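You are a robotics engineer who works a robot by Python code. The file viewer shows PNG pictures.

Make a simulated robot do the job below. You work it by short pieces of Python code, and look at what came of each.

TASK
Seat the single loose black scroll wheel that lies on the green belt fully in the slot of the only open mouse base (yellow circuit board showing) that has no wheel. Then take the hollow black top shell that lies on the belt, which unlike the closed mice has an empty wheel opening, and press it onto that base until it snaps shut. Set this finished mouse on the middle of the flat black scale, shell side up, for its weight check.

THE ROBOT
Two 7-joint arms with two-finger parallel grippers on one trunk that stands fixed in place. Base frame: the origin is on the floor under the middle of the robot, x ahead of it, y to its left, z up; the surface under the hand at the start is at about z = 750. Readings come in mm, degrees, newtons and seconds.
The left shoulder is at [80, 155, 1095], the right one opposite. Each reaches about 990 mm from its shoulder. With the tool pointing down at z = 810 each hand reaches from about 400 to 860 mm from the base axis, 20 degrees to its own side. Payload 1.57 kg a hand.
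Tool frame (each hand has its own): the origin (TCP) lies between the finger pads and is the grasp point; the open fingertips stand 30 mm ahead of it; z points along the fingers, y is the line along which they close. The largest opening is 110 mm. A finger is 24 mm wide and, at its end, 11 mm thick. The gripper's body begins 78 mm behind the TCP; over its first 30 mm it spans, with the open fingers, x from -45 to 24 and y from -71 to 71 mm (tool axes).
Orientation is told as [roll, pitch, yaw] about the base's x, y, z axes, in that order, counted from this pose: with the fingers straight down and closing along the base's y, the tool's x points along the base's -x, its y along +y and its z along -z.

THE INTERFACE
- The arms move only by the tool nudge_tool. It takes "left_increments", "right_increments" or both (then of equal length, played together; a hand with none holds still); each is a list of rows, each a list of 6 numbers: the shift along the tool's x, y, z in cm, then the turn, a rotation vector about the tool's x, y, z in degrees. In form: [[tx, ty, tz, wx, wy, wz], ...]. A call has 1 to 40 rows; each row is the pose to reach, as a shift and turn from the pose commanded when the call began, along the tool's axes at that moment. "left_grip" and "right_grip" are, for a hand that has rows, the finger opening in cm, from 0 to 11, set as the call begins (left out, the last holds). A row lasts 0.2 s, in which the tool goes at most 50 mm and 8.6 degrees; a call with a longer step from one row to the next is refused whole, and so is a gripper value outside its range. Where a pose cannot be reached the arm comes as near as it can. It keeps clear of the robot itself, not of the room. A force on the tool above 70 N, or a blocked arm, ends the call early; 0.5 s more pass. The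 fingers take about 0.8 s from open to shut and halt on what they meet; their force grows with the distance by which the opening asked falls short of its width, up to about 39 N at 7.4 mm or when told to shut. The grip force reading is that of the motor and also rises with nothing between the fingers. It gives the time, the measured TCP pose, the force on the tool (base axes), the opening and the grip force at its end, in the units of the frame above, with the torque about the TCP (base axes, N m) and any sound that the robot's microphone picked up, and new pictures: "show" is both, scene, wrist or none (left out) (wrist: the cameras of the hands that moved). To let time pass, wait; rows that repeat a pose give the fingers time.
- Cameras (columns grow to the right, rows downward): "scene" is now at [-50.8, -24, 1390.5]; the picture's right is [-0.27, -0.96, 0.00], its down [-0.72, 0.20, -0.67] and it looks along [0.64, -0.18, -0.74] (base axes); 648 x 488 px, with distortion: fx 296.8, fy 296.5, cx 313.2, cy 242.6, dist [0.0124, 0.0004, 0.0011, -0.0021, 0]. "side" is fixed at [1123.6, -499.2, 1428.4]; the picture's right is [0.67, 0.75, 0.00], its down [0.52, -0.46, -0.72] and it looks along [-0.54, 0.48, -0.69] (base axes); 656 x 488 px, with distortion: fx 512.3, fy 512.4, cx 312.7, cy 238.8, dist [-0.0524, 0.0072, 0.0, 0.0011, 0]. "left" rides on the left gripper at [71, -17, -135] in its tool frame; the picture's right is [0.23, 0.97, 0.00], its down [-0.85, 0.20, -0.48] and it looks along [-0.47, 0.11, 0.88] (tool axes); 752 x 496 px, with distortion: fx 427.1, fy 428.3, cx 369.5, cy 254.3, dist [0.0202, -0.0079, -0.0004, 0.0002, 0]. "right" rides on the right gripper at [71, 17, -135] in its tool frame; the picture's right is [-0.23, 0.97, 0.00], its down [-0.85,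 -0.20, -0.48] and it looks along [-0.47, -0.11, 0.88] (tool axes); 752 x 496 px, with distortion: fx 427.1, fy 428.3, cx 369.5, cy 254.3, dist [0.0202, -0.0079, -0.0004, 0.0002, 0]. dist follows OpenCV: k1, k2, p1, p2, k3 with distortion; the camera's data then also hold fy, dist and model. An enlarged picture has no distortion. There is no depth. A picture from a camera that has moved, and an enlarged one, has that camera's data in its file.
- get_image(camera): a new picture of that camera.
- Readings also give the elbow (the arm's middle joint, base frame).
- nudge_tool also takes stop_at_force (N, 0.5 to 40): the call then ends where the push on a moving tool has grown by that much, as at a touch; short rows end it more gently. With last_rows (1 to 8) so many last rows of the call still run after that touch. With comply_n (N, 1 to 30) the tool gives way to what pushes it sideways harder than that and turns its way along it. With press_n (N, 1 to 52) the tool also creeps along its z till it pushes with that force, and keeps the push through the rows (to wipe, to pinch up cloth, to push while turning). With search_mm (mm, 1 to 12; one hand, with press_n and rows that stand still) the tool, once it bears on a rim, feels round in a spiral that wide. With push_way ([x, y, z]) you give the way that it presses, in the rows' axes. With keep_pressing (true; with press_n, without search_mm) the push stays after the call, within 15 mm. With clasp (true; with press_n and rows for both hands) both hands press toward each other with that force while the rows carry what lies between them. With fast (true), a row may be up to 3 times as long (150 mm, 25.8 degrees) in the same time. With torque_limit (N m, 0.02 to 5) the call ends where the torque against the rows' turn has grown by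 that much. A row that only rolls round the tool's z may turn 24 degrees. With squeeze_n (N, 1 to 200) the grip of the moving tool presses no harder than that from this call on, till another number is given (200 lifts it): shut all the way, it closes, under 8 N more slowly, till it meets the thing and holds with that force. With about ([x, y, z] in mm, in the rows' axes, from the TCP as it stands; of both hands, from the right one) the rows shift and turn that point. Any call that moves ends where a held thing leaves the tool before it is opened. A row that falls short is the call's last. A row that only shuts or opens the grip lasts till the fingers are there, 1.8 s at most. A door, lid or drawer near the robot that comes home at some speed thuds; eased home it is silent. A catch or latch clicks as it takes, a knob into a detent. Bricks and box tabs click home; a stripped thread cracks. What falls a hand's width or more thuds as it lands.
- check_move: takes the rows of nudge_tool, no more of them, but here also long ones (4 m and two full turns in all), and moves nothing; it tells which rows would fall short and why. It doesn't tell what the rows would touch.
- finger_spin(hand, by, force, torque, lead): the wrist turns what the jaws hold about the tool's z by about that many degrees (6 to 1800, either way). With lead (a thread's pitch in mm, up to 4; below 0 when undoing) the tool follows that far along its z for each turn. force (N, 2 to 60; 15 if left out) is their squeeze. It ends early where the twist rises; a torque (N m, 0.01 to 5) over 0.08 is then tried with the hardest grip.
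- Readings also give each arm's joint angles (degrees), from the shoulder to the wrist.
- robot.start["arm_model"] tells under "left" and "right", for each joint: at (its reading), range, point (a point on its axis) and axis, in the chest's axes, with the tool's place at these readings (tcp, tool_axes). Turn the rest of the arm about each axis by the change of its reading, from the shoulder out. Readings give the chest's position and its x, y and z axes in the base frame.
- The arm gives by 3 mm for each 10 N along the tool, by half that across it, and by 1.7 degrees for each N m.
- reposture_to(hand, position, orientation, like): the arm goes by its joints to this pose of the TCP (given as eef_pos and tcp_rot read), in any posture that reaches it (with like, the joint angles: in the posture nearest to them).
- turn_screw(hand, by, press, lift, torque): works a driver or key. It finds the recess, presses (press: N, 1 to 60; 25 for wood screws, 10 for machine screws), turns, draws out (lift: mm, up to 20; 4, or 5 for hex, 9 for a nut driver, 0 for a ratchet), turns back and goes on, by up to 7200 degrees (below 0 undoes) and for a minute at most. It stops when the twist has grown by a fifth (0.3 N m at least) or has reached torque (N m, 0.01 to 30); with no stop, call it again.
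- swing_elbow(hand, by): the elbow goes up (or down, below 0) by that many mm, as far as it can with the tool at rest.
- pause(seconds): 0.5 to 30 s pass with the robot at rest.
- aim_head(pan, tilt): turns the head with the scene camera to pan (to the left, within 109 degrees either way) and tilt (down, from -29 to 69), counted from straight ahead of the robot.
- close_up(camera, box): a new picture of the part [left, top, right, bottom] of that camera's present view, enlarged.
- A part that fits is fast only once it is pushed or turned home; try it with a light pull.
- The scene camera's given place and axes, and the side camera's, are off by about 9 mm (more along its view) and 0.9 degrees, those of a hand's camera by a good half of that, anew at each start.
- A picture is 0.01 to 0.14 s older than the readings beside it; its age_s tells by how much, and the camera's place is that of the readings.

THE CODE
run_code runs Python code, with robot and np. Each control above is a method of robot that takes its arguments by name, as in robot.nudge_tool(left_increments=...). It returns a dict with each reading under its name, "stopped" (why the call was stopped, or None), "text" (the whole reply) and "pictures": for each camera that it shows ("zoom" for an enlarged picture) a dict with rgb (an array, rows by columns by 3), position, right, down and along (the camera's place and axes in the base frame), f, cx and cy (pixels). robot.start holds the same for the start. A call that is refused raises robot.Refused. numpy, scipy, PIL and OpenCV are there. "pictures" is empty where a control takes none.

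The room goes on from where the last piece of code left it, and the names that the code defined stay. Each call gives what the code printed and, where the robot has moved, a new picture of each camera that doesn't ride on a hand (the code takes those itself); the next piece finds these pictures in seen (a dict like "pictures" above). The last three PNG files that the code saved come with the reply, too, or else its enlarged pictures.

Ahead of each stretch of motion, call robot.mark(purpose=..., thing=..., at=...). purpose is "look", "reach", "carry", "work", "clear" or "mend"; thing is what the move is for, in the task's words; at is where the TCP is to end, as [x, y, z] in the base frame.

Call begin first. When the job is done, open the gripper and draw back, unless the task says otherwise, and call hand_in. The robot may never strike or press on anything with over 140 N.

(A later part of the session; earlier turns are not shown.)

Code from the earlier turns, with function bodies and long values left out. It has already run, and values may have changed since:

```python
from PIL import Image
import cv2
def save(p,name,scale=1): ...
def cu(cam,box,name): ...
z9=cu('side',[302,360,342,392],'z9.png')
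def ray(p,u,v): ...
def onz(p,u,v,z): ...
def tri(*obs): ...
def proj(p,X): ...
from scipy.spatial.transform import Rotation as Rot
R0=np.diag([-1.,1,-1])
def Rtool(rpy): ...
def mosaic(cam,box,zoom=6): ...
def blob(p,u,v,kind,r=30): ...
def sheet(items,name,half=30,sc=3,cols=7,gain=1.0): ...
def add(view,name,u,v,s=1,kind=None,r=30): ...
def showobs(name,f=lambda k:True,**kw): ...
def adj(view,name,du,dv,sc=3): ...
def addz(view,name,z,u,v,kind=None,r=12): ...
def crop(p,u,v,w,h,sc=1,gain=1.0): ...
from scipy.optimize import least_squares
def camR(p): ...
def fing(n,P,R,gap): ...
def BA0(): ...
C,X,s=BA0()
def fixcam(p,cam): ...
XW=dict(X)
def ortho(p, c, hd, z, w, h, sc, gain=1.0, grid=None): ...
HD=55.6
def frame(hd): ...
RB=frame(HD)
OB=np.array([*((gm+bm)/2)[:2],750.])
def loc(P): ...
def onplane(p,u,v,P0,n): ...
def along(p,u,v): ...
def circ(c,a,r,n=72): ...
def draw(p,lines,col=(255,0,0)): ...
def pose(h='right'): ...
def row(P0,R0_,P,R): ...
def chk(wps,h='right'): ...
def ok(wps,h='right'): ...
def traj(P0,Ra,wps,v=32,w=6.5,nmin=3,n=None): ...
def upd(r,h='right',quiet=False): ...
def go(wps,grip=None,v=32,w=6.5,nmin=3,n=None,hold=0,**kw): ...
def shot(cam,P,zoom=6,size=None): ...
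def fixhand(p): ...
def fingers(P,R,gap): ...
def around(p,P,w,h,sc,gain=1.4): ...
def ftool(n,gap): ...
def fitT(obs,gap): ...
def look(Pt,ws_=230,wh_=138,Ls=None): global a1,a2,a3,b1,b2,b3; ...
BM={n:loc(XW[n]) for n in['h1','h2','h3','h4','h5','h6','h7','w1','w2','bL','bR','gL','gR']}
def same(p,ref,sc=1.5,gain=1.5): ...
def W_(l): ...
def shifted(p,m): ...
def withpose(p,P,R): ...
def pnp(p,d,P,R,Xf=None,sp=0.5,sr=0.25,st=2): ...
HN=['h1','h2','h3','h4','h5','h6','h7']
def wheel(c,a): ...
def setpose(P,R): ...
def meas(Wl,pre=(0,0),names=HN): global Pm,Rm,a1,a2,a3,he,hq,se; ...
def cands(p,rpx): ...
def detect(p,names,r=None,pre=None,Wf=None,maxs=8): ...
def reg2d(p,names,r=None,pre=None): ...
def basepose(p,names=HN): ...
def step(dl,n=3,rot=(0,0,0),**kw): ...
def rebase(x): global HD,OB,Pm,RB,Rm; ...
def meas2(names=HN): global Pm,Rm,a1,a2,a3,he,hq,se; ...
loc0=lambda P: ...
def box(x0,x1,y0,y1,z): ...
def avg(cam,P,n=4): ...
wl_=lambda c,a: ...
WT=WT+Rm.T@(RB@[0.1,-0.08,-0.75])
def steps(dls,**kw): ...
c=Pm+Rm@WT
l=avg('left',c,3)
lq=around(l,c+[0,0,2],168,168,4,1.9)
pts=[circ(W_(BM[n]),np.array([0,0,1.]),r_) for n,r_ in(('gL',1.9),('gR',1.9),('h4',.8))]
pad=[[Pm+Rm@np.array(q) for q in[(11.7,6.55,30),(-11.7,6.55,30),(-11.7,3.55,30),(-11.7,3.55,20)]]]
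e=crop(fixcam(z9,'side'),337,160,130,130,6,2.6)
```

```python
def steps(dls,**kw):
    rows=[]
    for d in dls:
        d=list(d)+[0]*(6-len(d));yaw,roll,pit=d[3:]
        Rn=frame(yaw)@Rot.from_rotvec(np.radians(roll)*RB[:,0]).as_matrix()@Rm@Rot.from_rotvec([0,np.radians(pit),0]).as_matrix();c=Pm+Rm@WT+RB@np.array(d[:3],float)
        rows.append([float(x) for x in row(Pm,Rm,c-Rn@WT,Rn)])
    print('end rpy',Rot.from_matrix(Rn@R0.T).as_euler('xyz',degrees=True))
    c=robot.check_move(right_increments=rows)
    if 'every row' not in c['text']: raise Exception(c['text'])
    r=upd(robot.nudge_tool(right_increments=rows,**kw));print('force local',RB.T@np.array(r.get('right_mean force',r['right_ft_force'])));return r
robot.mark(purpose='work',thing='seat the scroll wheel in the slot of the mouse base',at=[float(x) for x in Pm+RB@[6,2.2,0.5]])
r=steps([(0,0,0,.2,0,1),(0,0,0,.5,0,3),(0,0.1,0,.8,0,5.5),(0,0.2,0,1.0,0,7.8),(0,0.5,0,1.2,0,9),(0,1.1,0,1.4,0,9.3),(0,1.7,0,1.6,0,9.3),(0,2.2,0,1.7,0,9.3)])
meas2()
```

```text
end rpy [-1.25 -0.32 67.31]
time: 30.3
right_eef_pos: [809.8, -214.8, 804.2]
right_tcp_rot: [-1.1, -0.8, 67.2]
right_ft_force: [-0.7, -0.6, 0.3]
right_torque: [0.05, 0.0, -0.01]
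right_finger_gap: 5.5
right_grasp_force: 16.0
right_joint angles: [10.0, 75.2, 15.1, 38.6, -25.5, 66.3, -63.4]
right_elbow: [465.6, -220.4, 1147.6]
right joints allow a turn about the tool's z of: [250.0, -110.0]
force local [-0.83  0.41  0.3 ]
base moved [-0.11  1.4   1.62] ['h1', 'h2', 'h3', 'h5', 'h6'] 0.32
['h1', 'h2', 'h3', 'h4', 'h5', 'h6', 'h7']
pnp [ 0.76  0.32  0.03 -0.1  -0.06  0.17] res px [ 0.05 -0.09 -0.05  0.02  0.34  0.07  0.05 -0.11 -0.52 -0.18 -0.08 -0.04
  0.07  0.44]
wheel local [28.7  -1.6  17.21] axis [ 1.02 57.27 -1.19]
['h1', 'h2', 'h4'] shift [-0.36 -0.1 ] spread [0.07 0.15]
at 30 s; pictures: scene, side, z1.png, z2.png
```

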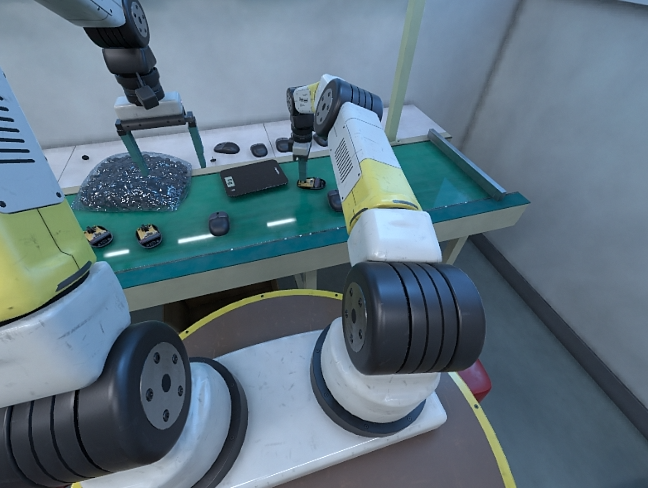

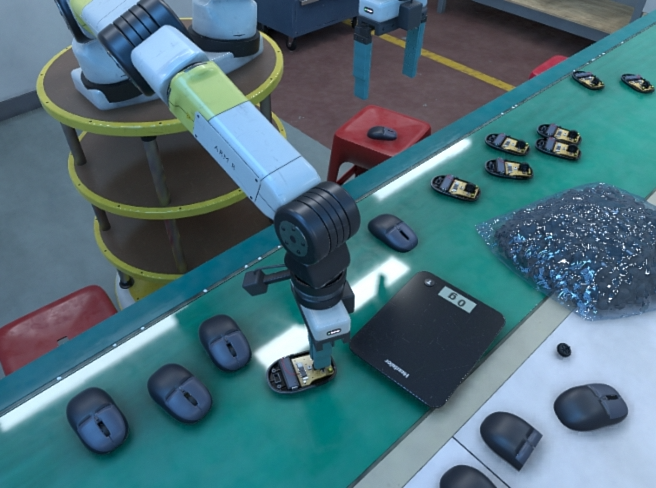

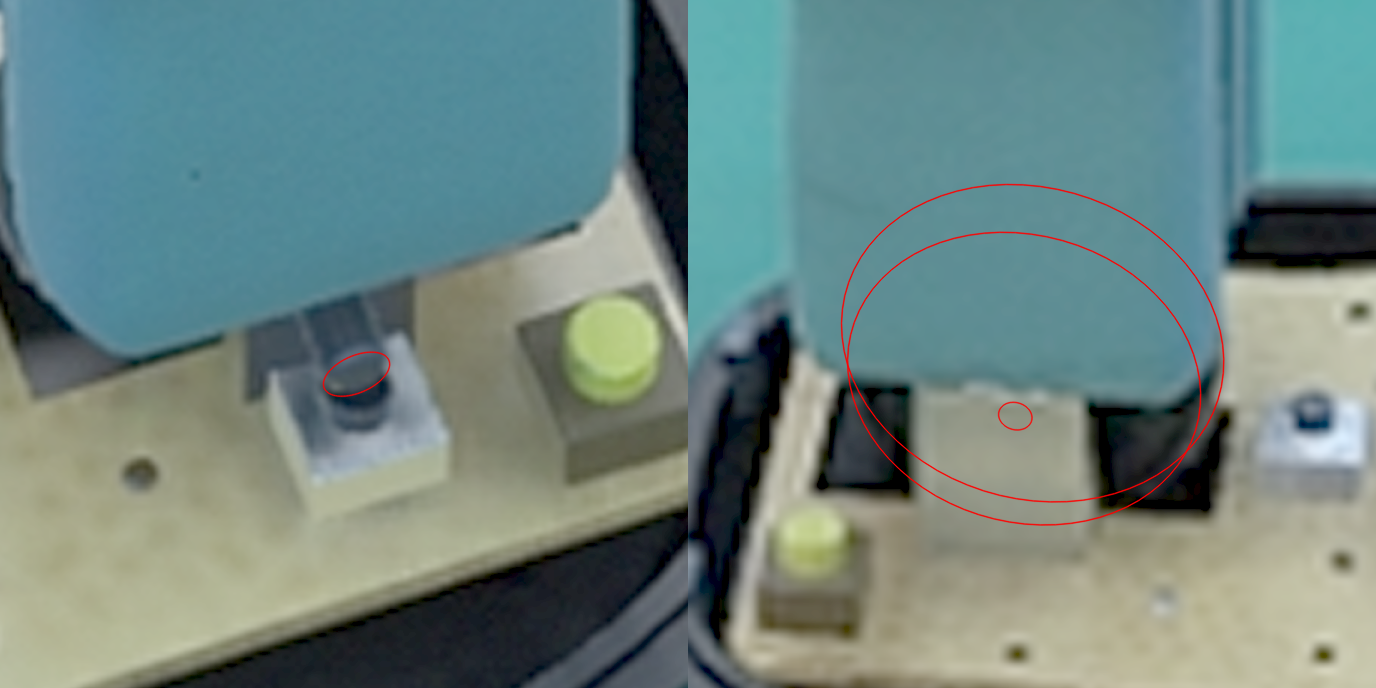

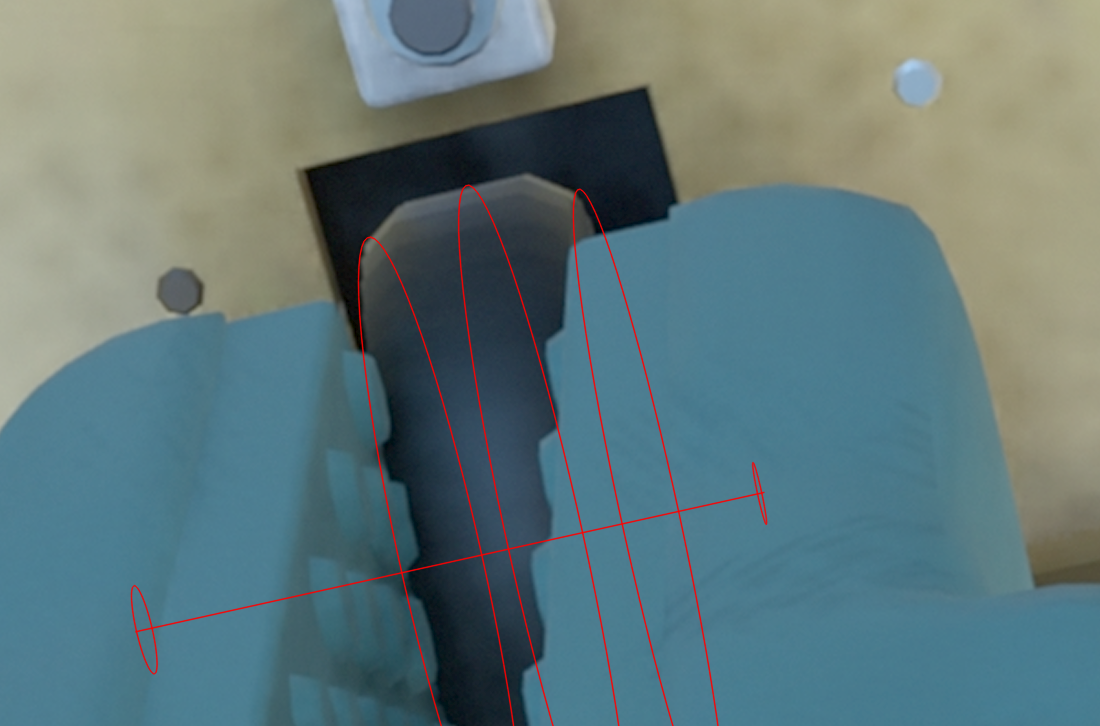

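```python
robot.mark(purpose='work',thing='seat the scroll wheel in the slot of the mouse base',at=[float(x) for x in Pm+RB@[0.3,2.8,0.45]])
r=steps([(0.2,0.1,0.3,.7),(0.3,0.6,0.38,1.3),(0.3,1.3,0.42,1.7),(0.3,2.1,0.45,2.0),(0.3,2.8,0.48,2.2)])
meas2()
```

```text
end rpy [-1.19 -0.73 69.57]
time: 31.6
right_eef_pos: [806.1, -213.7, 804.9]
right_tcp_rot: [-1.4, -0.8, 69.2]
right_ft_force: [0.3, 0.7, 0.0]
right_torque: [0.04, -0.01, 0.0]
right_finger_gap: 5.5
right_grasp_force: 15.7
right_joint angles: [10.2, 74.0, 15.2, 41.3, -25.9, 64.7, -64.5]
right_elbow: [462.8, -226.5, 1156.1]
right joints allow a turn about the tool's z of: [250.0, -110.0]
force local [ 0.76 -0.02  0.  ]
base moved [0.83 1.94 2.2 ] ['h1', 'h2', 'h3'] 0.18
['h1', 'h2', 'h3', 'h4', 'h5', 'h6', 'h7']
pnp [ 1.65  1.49 -0.5  -0.1  -0.07 -0.01] res px [ 0.16  0.06 -0.04 -0.06  0.23  0.07 -0.02 -0.19 -0.44  0.04  0.01 -0.22
 -0.02  0.3 ]
wheel local [28.94 -1.4  17.38] axis [ 1.41 57.26 -1.5 ]
['h1', 'h2', 'h4'] shift [ 0.1  -0.23] spread [0.15 0.47]
at 32 s; pictures: scene, side, z1.png, z2.png
```

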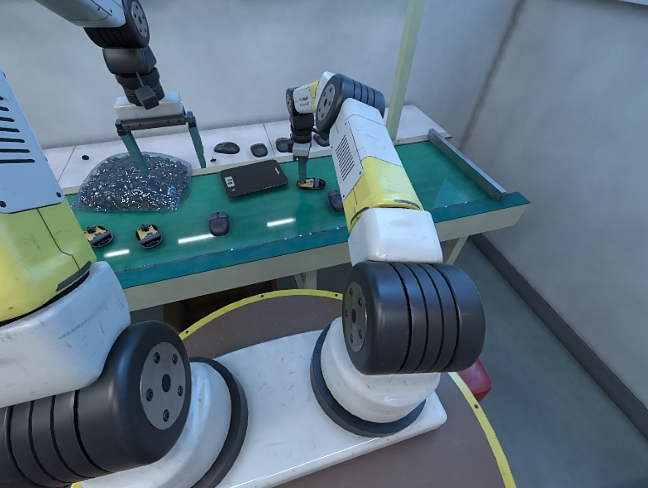

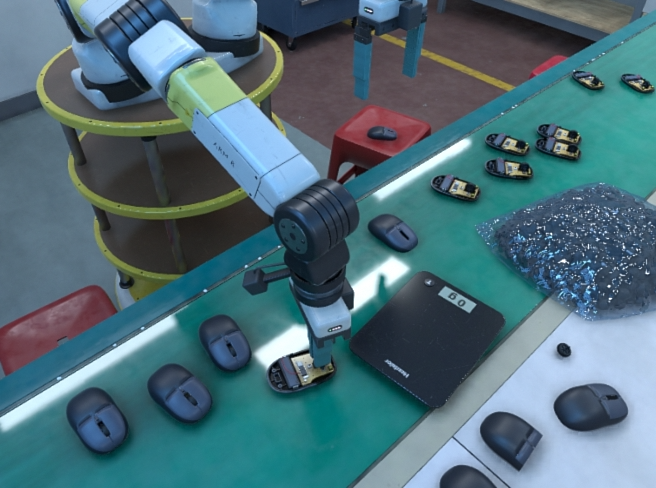

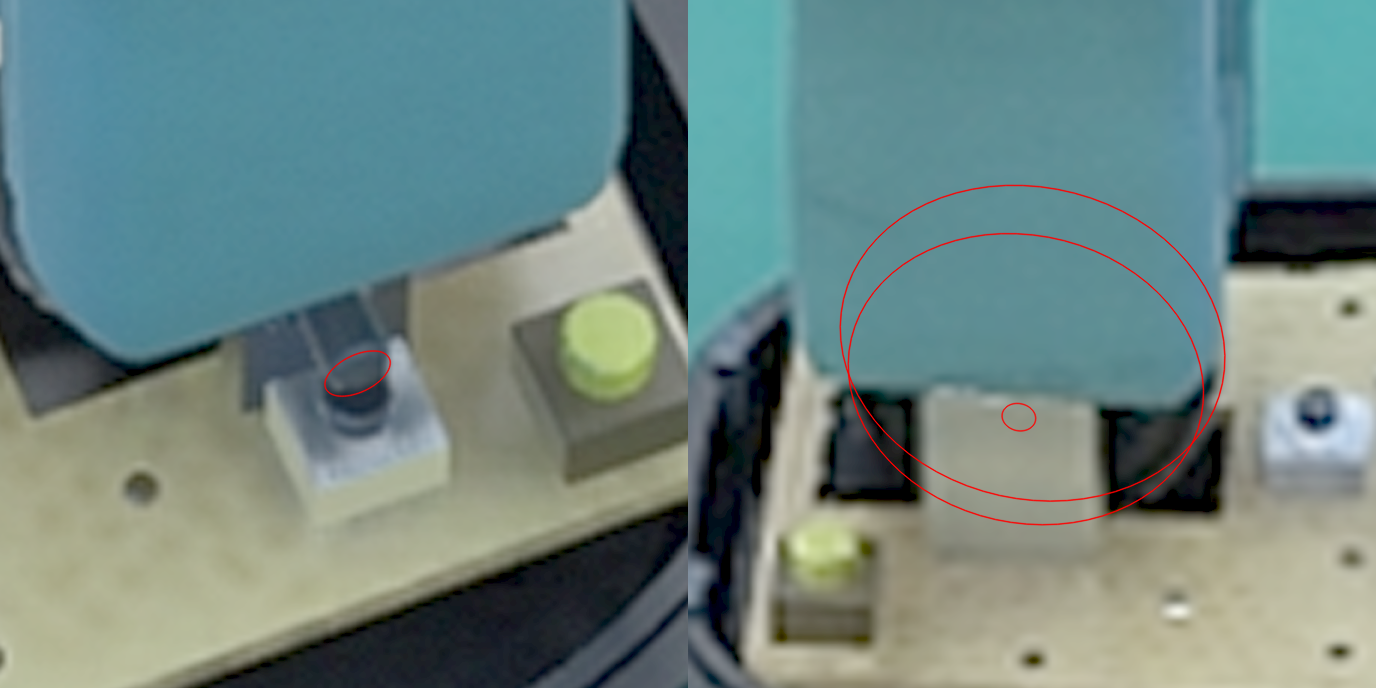

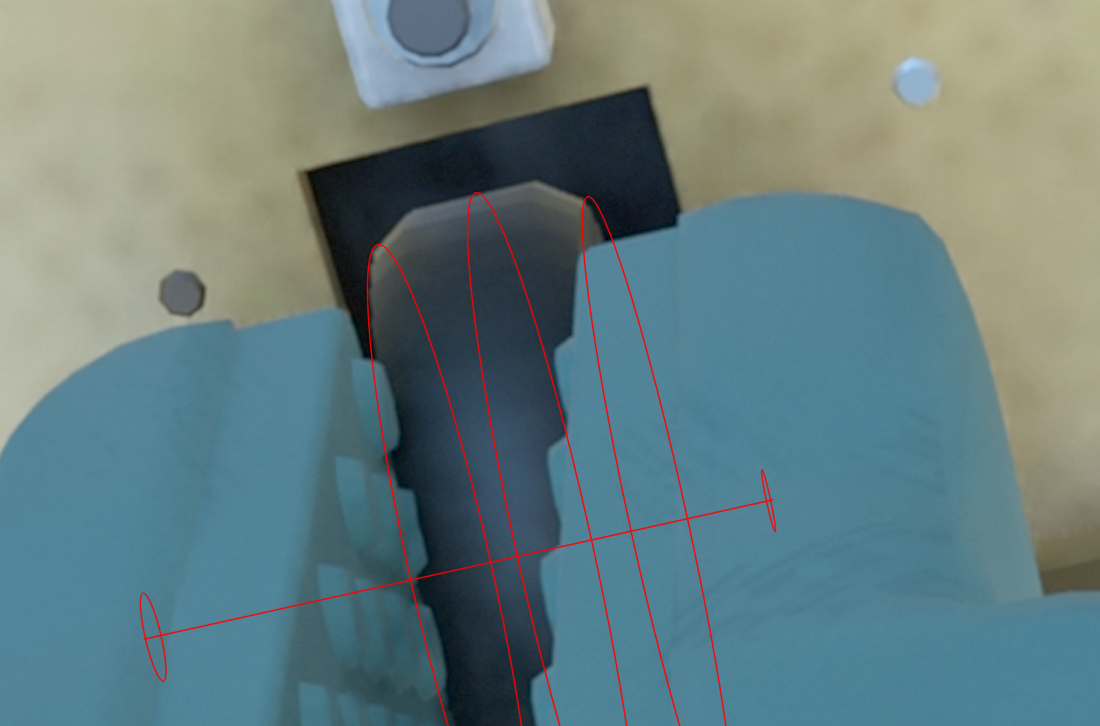

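```python
def track(p,ref,uvref,guess,half=14,srch=8):
    # template from ref picture, resampled to p's scale
    k=p['f']/ref['f'];T=crop(ref,*uvref,2*half/k,2*half/k,k*4+1e-9)['rgb'];I=crop(p,*guess,2*(half+srch),2*(half+srch),4)['rgb']
    m=cv2.matchTemplate(I,T,cv2.TM_CCOEFF_NORMED);_,mx,_,l=cv2.minMaxLoc(m)
    return np.array(guess)+(np.array(l)+np.array(T.shape[1::-1])/2-np.array(I.shape[1::-1])/2)/4,mx
h=avg('scene',W_([10,0,10]),3);s_=avg('side',W_([0,0,10]),2)
h2=shot('scene',XW['d2'])
for n in['d1','d2','d3','d4']:
    g=proj(h2,XW[n]);uv,mx=track(h2,C['H'],proj(C['H'],XW[n]),g,8,4);print(n,uv-g,round(mx,2))
dh=detect(h,HN,maxs=2);ds=detect(s_,HN,maxs=2)
for n in dh:
    if n in ds:
        P,e=tri((h,*dh[n]),(s_,*blob(s_,*ds[n],'dark',7)));print(n,loc(P)-BM[n],np.round(e,2))
    else: print(n,'head only',dh[n]-proj(h,W_(BM[n])))
for n in['gL']: print(n,np.array(blob(h,*proj(h,W_(BM[n])),'green',8))-proj(h,W_(BM[n])))
c=Pm+Rm@WT
q=around(h,c+[0,0,-3],56,56,12,1)
a=q['rgb'].astype(float);q['rgb']=np.clip((a-3)*4.5,0,255).astype(np.uint8)
Image.fromarray(np.hstack([q['rgb'],draw(q,wl_(c,Rm[:,1])[:2]+[circ(c+3.45*Rm[:,1],Rm[:,1],7.5)])['rgb']])).save('z1.png')
```

```text
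d1 [0.   0.25] 0.99
d2 [-0.25  0.25] 0.99
d3 [-0.25  0.25] 1.0
d4 [-0.25  0.25] 0.99
h1 [ 0.04  0.14 -0.18] [0.01 0.01]
h2 [ 0.18  0.22 -0.2 ] [0.15 0.15]
h3 [ 0.07  0.17 -0.13] [0.07 0.07]
h4 head only [-0.42  0.47]
h6 [ 0.12  0.25 -0.23] [0.08 0.08]
h7 [ 0.1   0.16 -0.17] [0.08 0.08]
gL [-0.2   0.99]
at 32 s; pictures: z1.png
```

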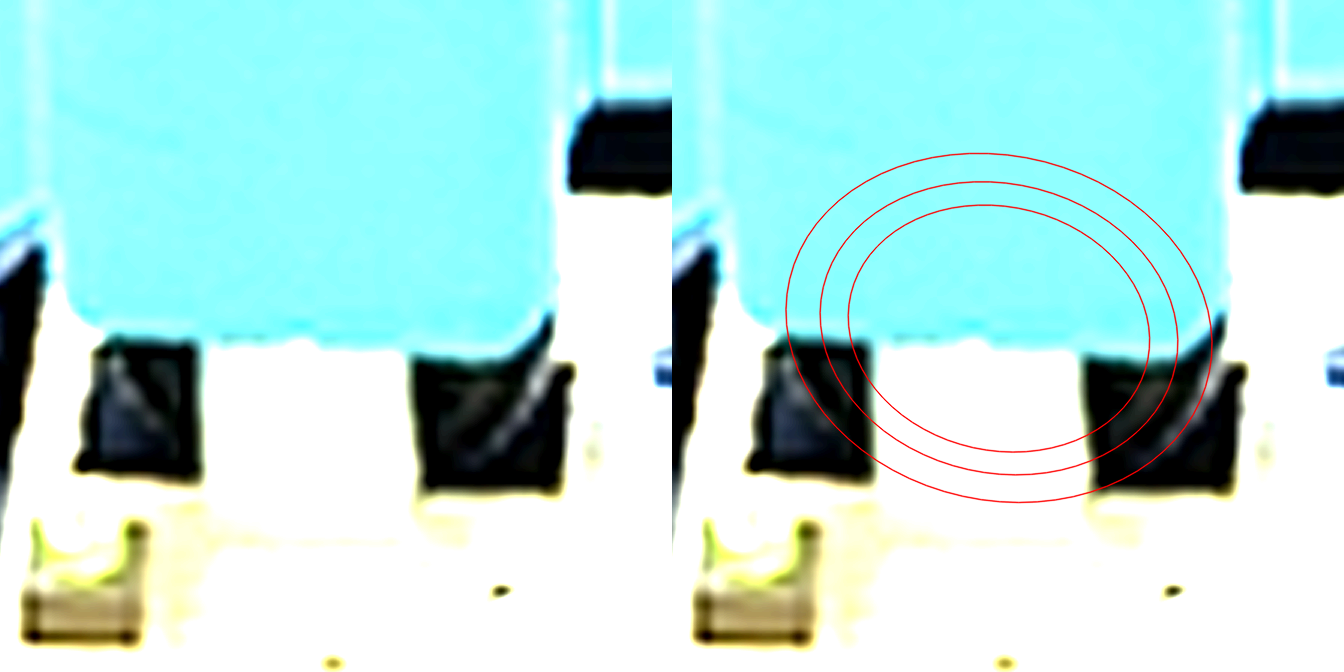

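```python
robot.mark(purpose='work',thing='seat the scroll wheel in the slot of the mouse base',at=[float(x) for x in Pm+RB@[0,0.6,-0.2]])
r=steps([(0,0.3,-0.1,.5),(0,0.6,-0.2,1.0)],right_grip=2.4)
meas2()
```

```text
end rpy [-1.5  -0.73 70.19]
time: 32.5
right_eef_pos: [805.8, -211.4, 804.2]
right_tcp_rot: [-1.3, -0.8, 70.6]
right_ft_force: [0.9, 0.2, 0.9]
right_torque: [0.03, 0.0, -0.01]
right_finger_gap: 23.8
right_grasp_force: 0.1
right_joint angles: [10.3, 74.0, 15.5, 41.3, -26.0, 65.0, -65.8]
right_elbow: [462.8, -226.5, 1156.1]
right joints allow a turn about the tool's z of: [260.0, -110.0]
force local [ 0.49 -0.78  0.9 ]
base moved [-0.2   0.33  0.31] ['h1', 'h2', 'h3', 'h4', 'h5', 'h6', 'h7'] 0.53
['h1', 'h2', 'h3', 'h5', 'h6', 'h7']
pnp [ 0.97 -0.38  0.22 -0.06  0.02 -0.03] res px [-0.01 -0.09 -0.01  0.12  0.25  0.07 -0.17 -0.18  0.02 -0.16 -0.07  0.25]
wheel local [29.25 -0.69 17.41] axis [ 0.33 57.28 -1.3 ]
['h1', 'h2', 'h4'] shift [-0.2  -0.07] spread [0.25 0.11]
at 33 s; pictures: scene, side, z1.png, z2.png
```

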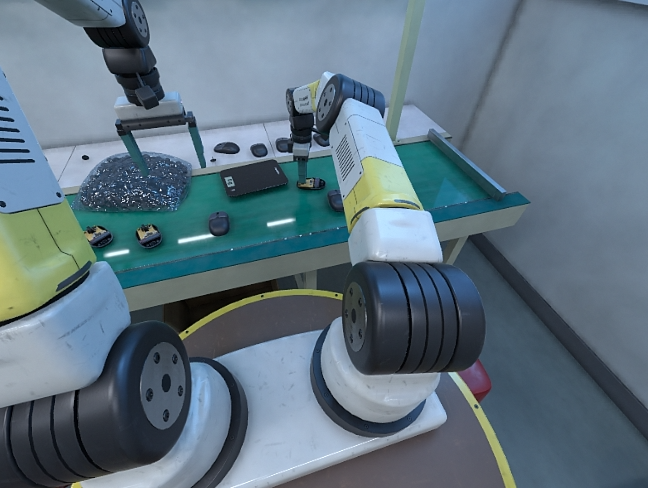

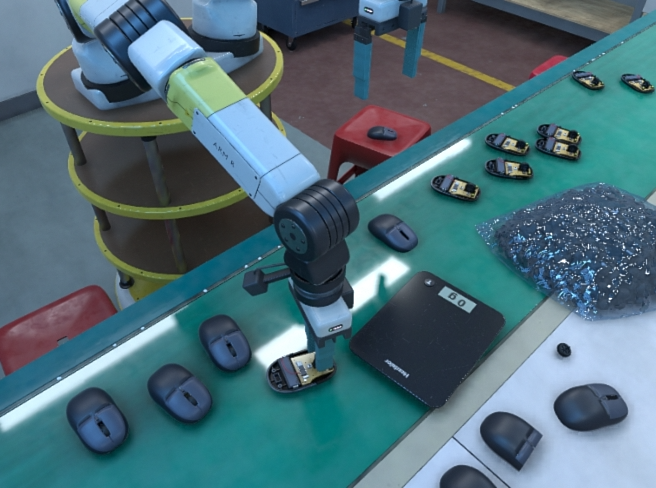

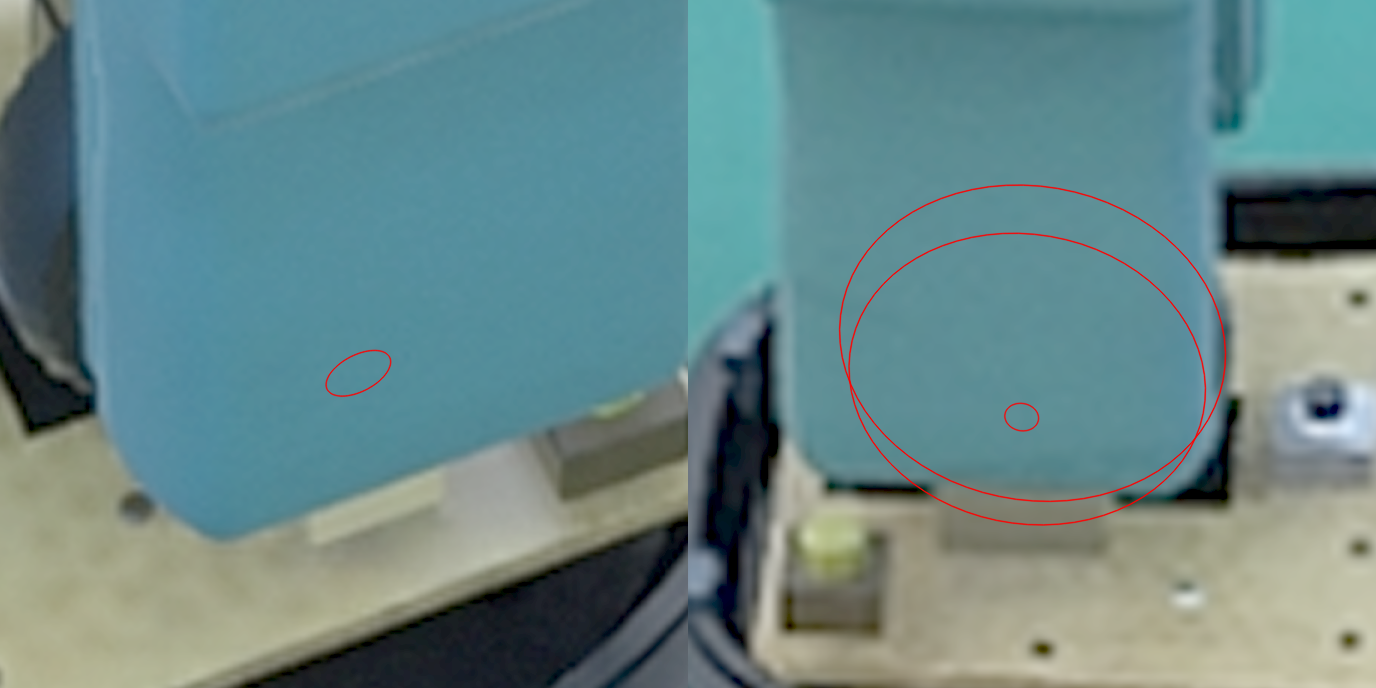

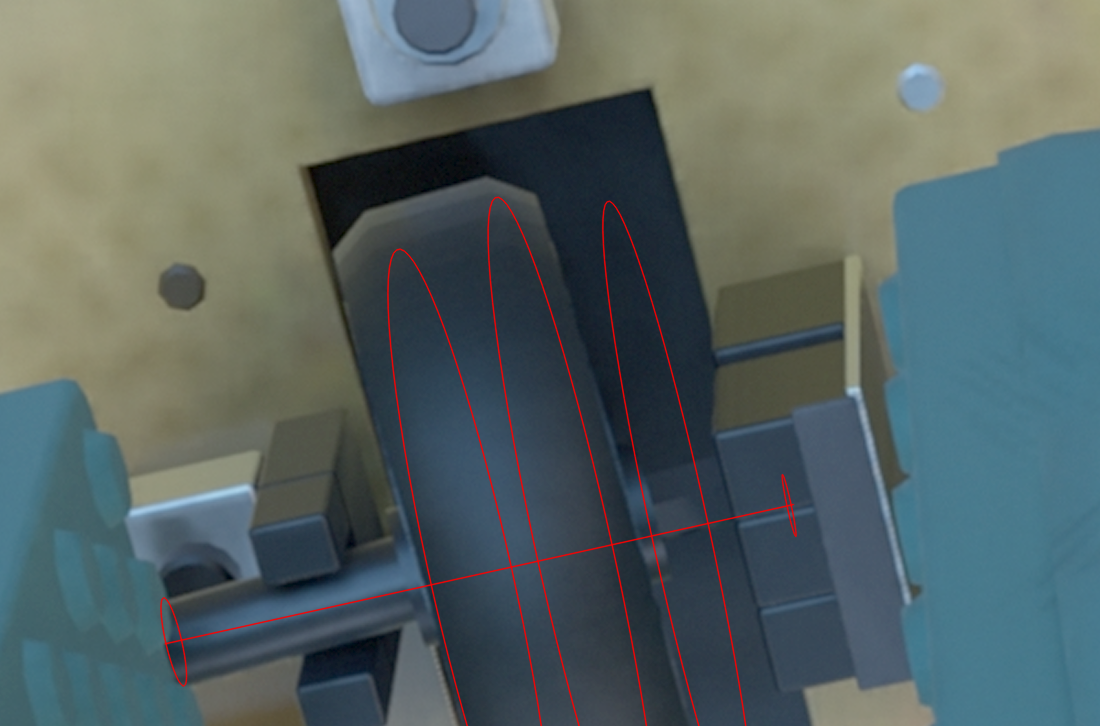

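```python
g=avg('right',W_([29,0,17]),4);gq=around(g,W_([29.2,-1,16.5]),440,400,2.6,2.2);save(gq,'z1.png')
l=avg('left',W_([36,0,17]),2);lq=around(l,W_([36,0,17]),168,168,4,2.0)
s_=avg('side',W_([22,0,17]),2);sq=around(s_,W_([22,0,17]),112,112,6,2.0)
Image.fromarray(np.hstack([lq['rgb'],sq['rgb']])).save('z2.png')
```

```text
at 33 s; pictures: z1.png, z2.png
```

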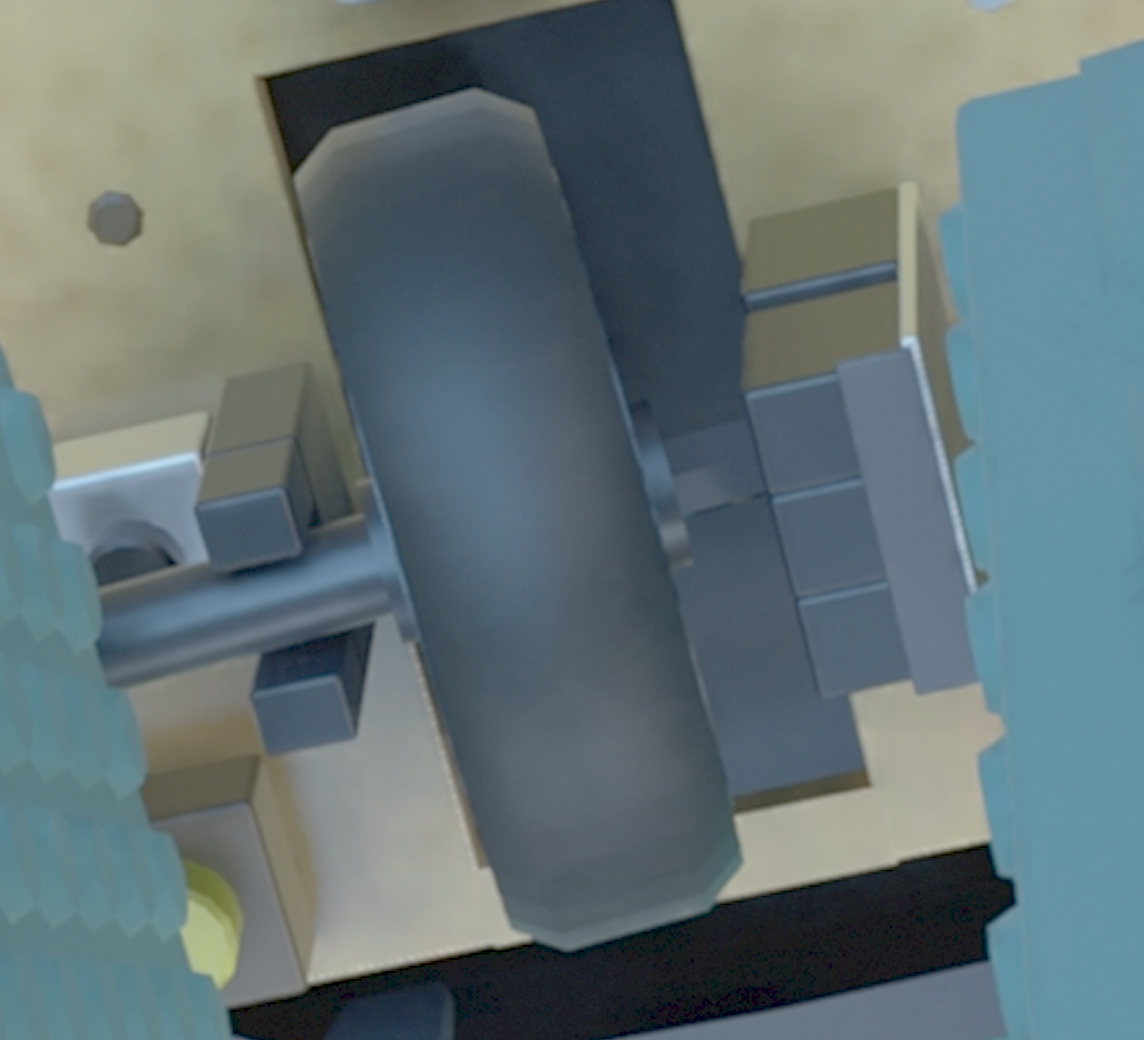

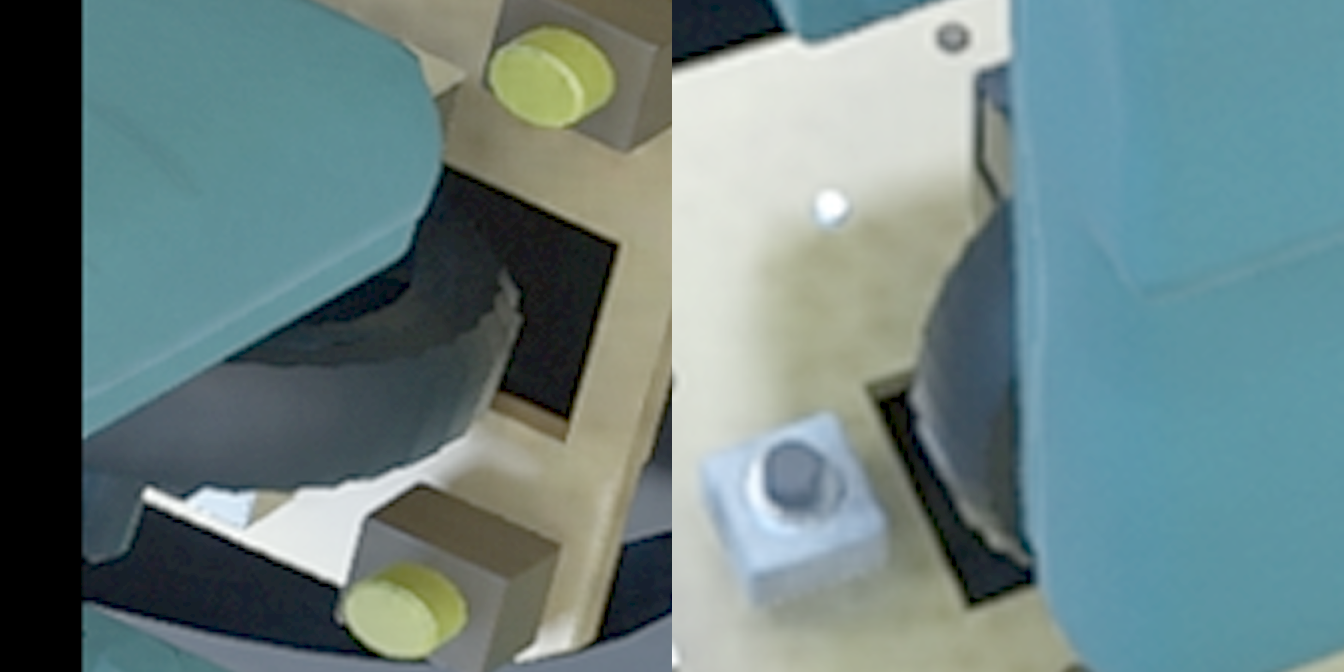

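```python
def wpose(x):
    a=RB@np.array([np.sin(np.radians(x[3])),1,np.tan(np.radians(x[4]))]);return W_(x[:3]),a/np.linalg.norm(a)
def hull(p,c,a):
    pts=np.array([proj(p,q) for l_ in(circ(c-3.45*a,a,10.45,120),circ(c+3.45*a,a,10.45,120),circ(c-2.05*a,a,11.45,120),circ(c+2.05*a,a,11.45,120)) for q in l_],np.float32)
    return cv2.convexHull(pts)
lreg=np.mean([np.array([537,83])-proj(lq,W_(BM['gL'])),np.array([388,615])-proj(lq,W_(BM['gR']))],0);print(lreg)
lq2=shifted(lq,lreg)
sil=[(gq,1.5,[(402,107),(303,163),(505,97),(555,180),(610,370),(690,620),(730,800),(728,885),(640,932),(540,940),(490,860),(430,680),(345,380),(312,250)]),
     (lq2,3,[(520,320),(503,372),(470,430),(405,466),(340,485),(250,492)]),
     (sq,2,[(913-672,400),(935-672,310),(975-672,238),(945-672,490),(1000-672,552)])]
def resw(x):
    c,a=wpose(x);r=[]
    for p,sg,ps in sil:
        H=hull(p,c,a);r+=[cv2.pointPolygonTest(H,(float(u),float(v)),True)/sg for u,v in ps]
    for u,v in[(112,637),(375,563),(715,468)]:
        A_,B_=proj(gq,c-13*a),proj(gq,c+7*a);n=np.array([-(B_-A_)[1],(B_-A_)[0]]);r.append((np.array([u,v])-A_)@n/np.linalg.norm(n)/1.5)
    return np.array(r)
sw=least_squares(resw,[29.2,-2,16,0,-7],diff_step=None,x_scale=1,jac=lambda x:np.column_stack([(resw(x+e*0.03)-resw(x-e*0.03))/0.06 for e in np.eye(5)]))
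print(sw.x,sw.fun)
c,a=wpose(sw.x);print('hex tip',loc(c+7.15*a),'at fork',loc(c-6*a))
save(draw(gq,wheel(c,a)+[box(24.7,33.6,5,9.5,21.7),box(25.5,27.6,-10.5,-8,19.2),box(30.8,32.9,-10.5,-8,19.2),box(17.2,41.7,-7.3,4.45,9.83)]),'z1.png')
```

```text
[ 0.96 -3.96]
[29.12 -2.44 16.   -0.57 -8.68] [-3.78 -2.76 -2.94  3.01  4.06 -1.94  3.17 -3.21 -6.16 -3.11  3.96  0.66
  1.47  2.94 -0.54 -1.09 -0.28 -0.17  0.13  0.07 -1.91  1.18  1.73 -4.63
 -1.33 -1.23 -0.26  1.41]
hex tip [29.05  4.63 14.92] at fork [29.18 -8.37 16.9 ]
at 33 s; pictures: z1.png
```

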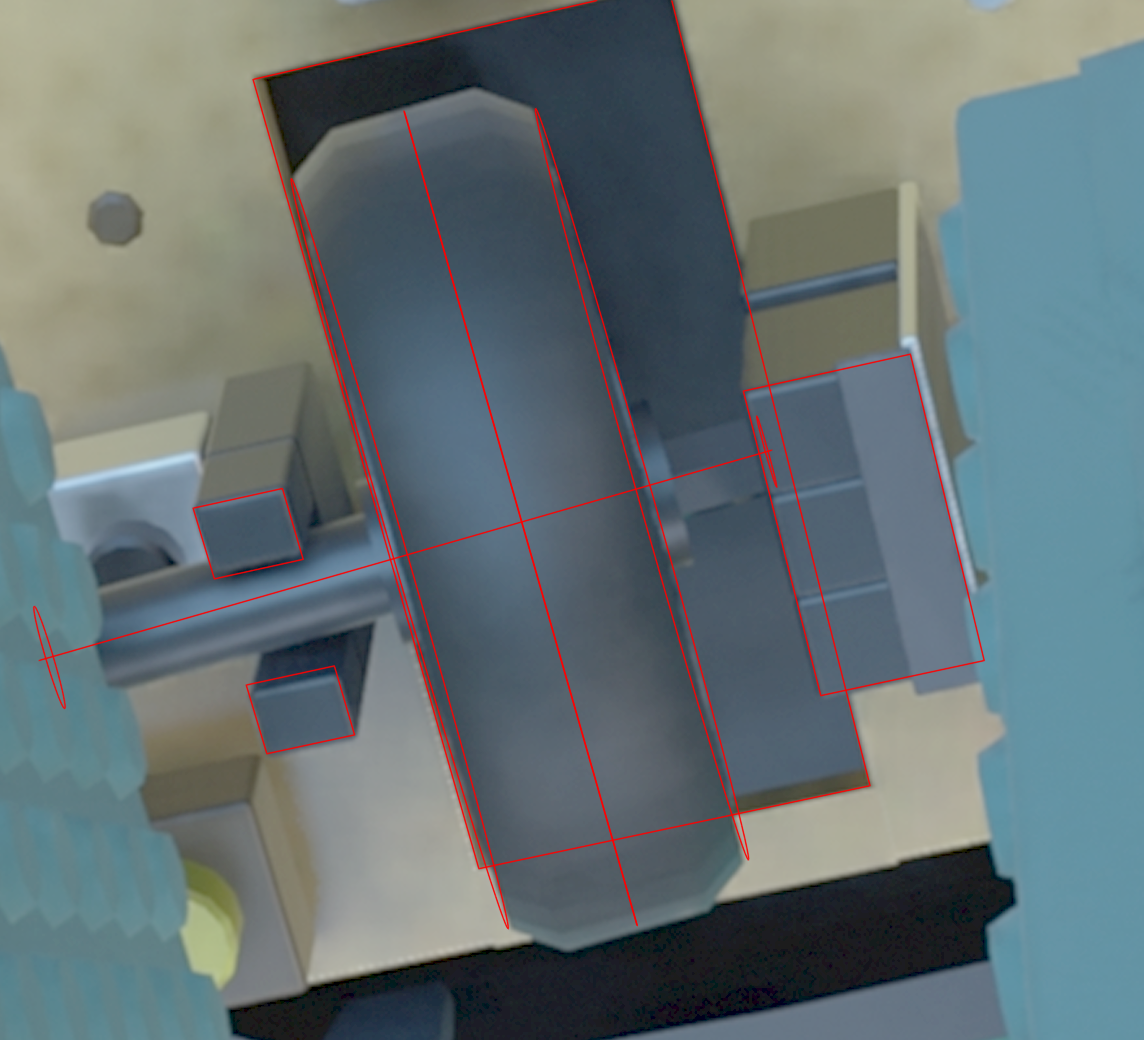

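```python
robot.mark(purpose='mend',thing='scroll wheel leaning in the slot of the mouse base',at=[float(x) for x in Pm+RB@[-0.1,-2.0,-1.3]])
r=steps([(0,-0.3,-0.4,.1,.6,-1),(-0.1,-0.7,-1.0,.25,1.4,-2.4),(-0.1,-0.9,-1.3,.3,1.8,-3)],right_grip=1.5)
meas2()
```

```text
end rpy [ 0.5  -3.72 70.82]
time: 33.4
right_eef_pos: [809.4, -214.5, 803.1]
right_tcp_rot: [0.7, -3.9, 71.0]
right_ft_force: [-0.5, 0.1, -0.8]
right_torque: [-0.01, 0.0, -0.04]
right_finger_gap: 15.7
right_grasp_force: 0.1
right_joint angles: [11.7, 76.0, 17.6, 36.9, -24.1, 68.0, -69.4]
right_elbow: [462.1, -232.5, 1143.2]
right joints allow a turn about the tool's z of: [260.0, -110.0]
force local [-0.07  0.51 -0.8 ]
base moved [ 0.   -0.04 -0.02] ['h1', 'h2', 'h3', 'h5', 'h6', 'h7'] 0.47
['h1', 'h2', 'h3', 'h4', 'h5', 'h6', 'h7']
pnp [-0.87  0.52  0.14 -0.13 -0.01 -0.07] res px [ 0.15 -0.07 -0.03 -0.    0.42  0.07 -0.19 -0.04 -0.13 -0.07 -0.07 -0.2
 -0.06  0.39]
wheel local [29.72 -1.77 16.28] axis [-0.1  57.29  0.64]
['h1', 'h2', 'h4'] shift [-0.16  0.17] spread [0.15 0.12]
at 33 s; pictures: scene, side, z1.png, z2.png
```

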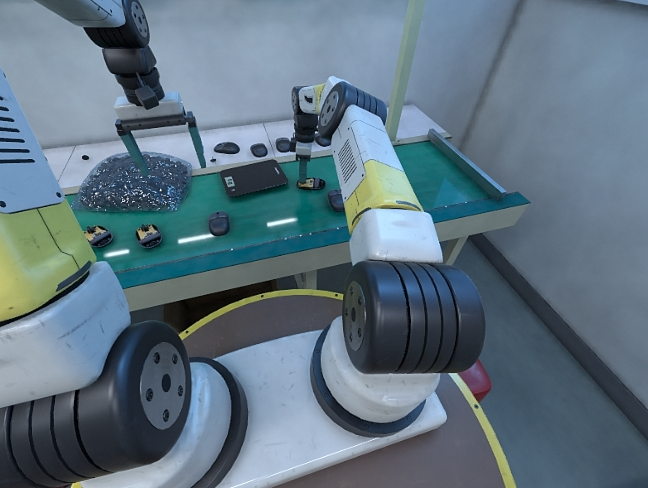

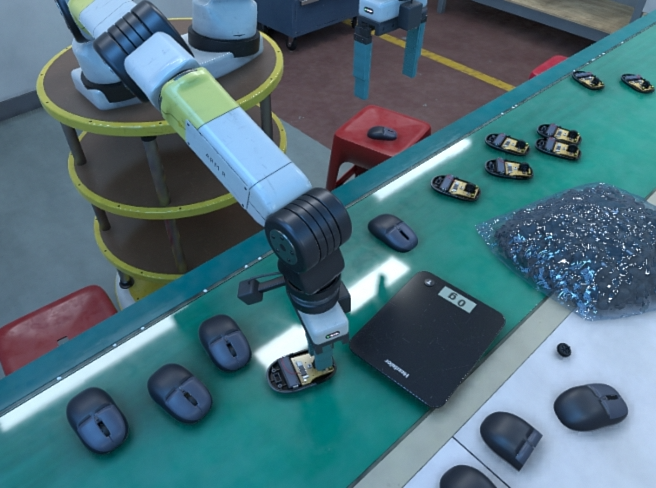

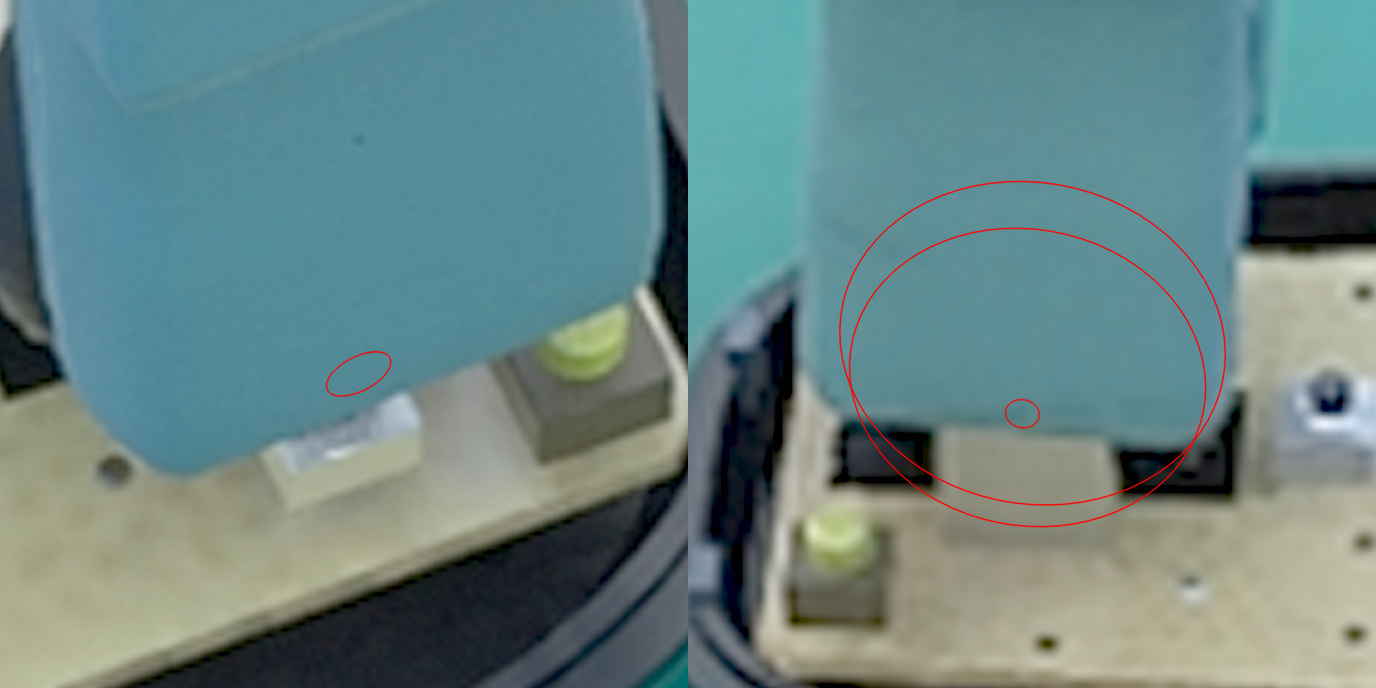

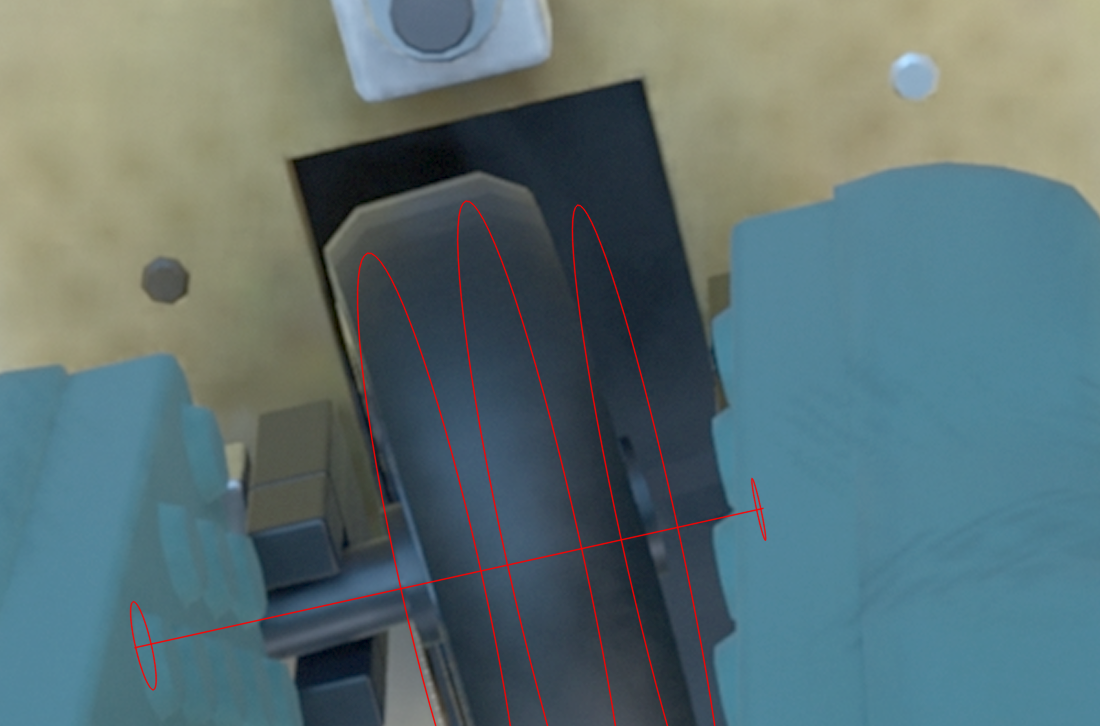

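```python
robot.mark(purpose='mend',thing='scroll wheel leaning in the slot of the mouse base',at=[float(x) for x in Pm])
r=steps([(0,0,0)],right_grip=0,squeeze_n=16)
meas2()
```

```text
end rpy [ 0.64 -3.78 70.93]
time: 35.0
right_eef_pos: [808.4, -215.0, 804.9]
right_tcp_rot: [0.9, -3.9, 70.9]
right_ft_force: [0.0, -0.4, 2.2]
right_mean force: [0.05, -0.4, 1.34]
right_torque: [0.01, 0.0, 0.0]
right_finger_gap: 5.8
right_grasp_force: 16.6
right_joint angles: [11.6, 76.3, 17.6, 36.3, -24.0, 68.5, -69.5]
right_elbow: [466.9, -229.4, 1140.1]
right joints allow a turn about the tool's z of: [260.0, -110.0]
force local [-0.36 -0.18  1.34]
base moved [ 0.04 -0.1  -0.02] ['h1', 'h2', 'h3', 'h5', 'h6', 'h7'] 0.32
['h1', 'h2', 'h3', 'h4', 'h5', 'h6', 'h7']
pnp [ 0.18  0.47 -0.86 -0.16 -0.03  0.09] res px [ 0.05 -0.02  0.09 -0.01  0.21  0.08 -0.03 -0.13 -0.37 -0.13 -0.04 -0.15
  0.    0.51]
wheel local [29.15 -1.76 17.08] axis [-0.19 57.29  0.82]
['h1', 'h2', 'h4'] shift [-0.31  0.05] spread [0.12 0.11]
at 35 s; pictures: scene, side, z1.png, z2.png
```

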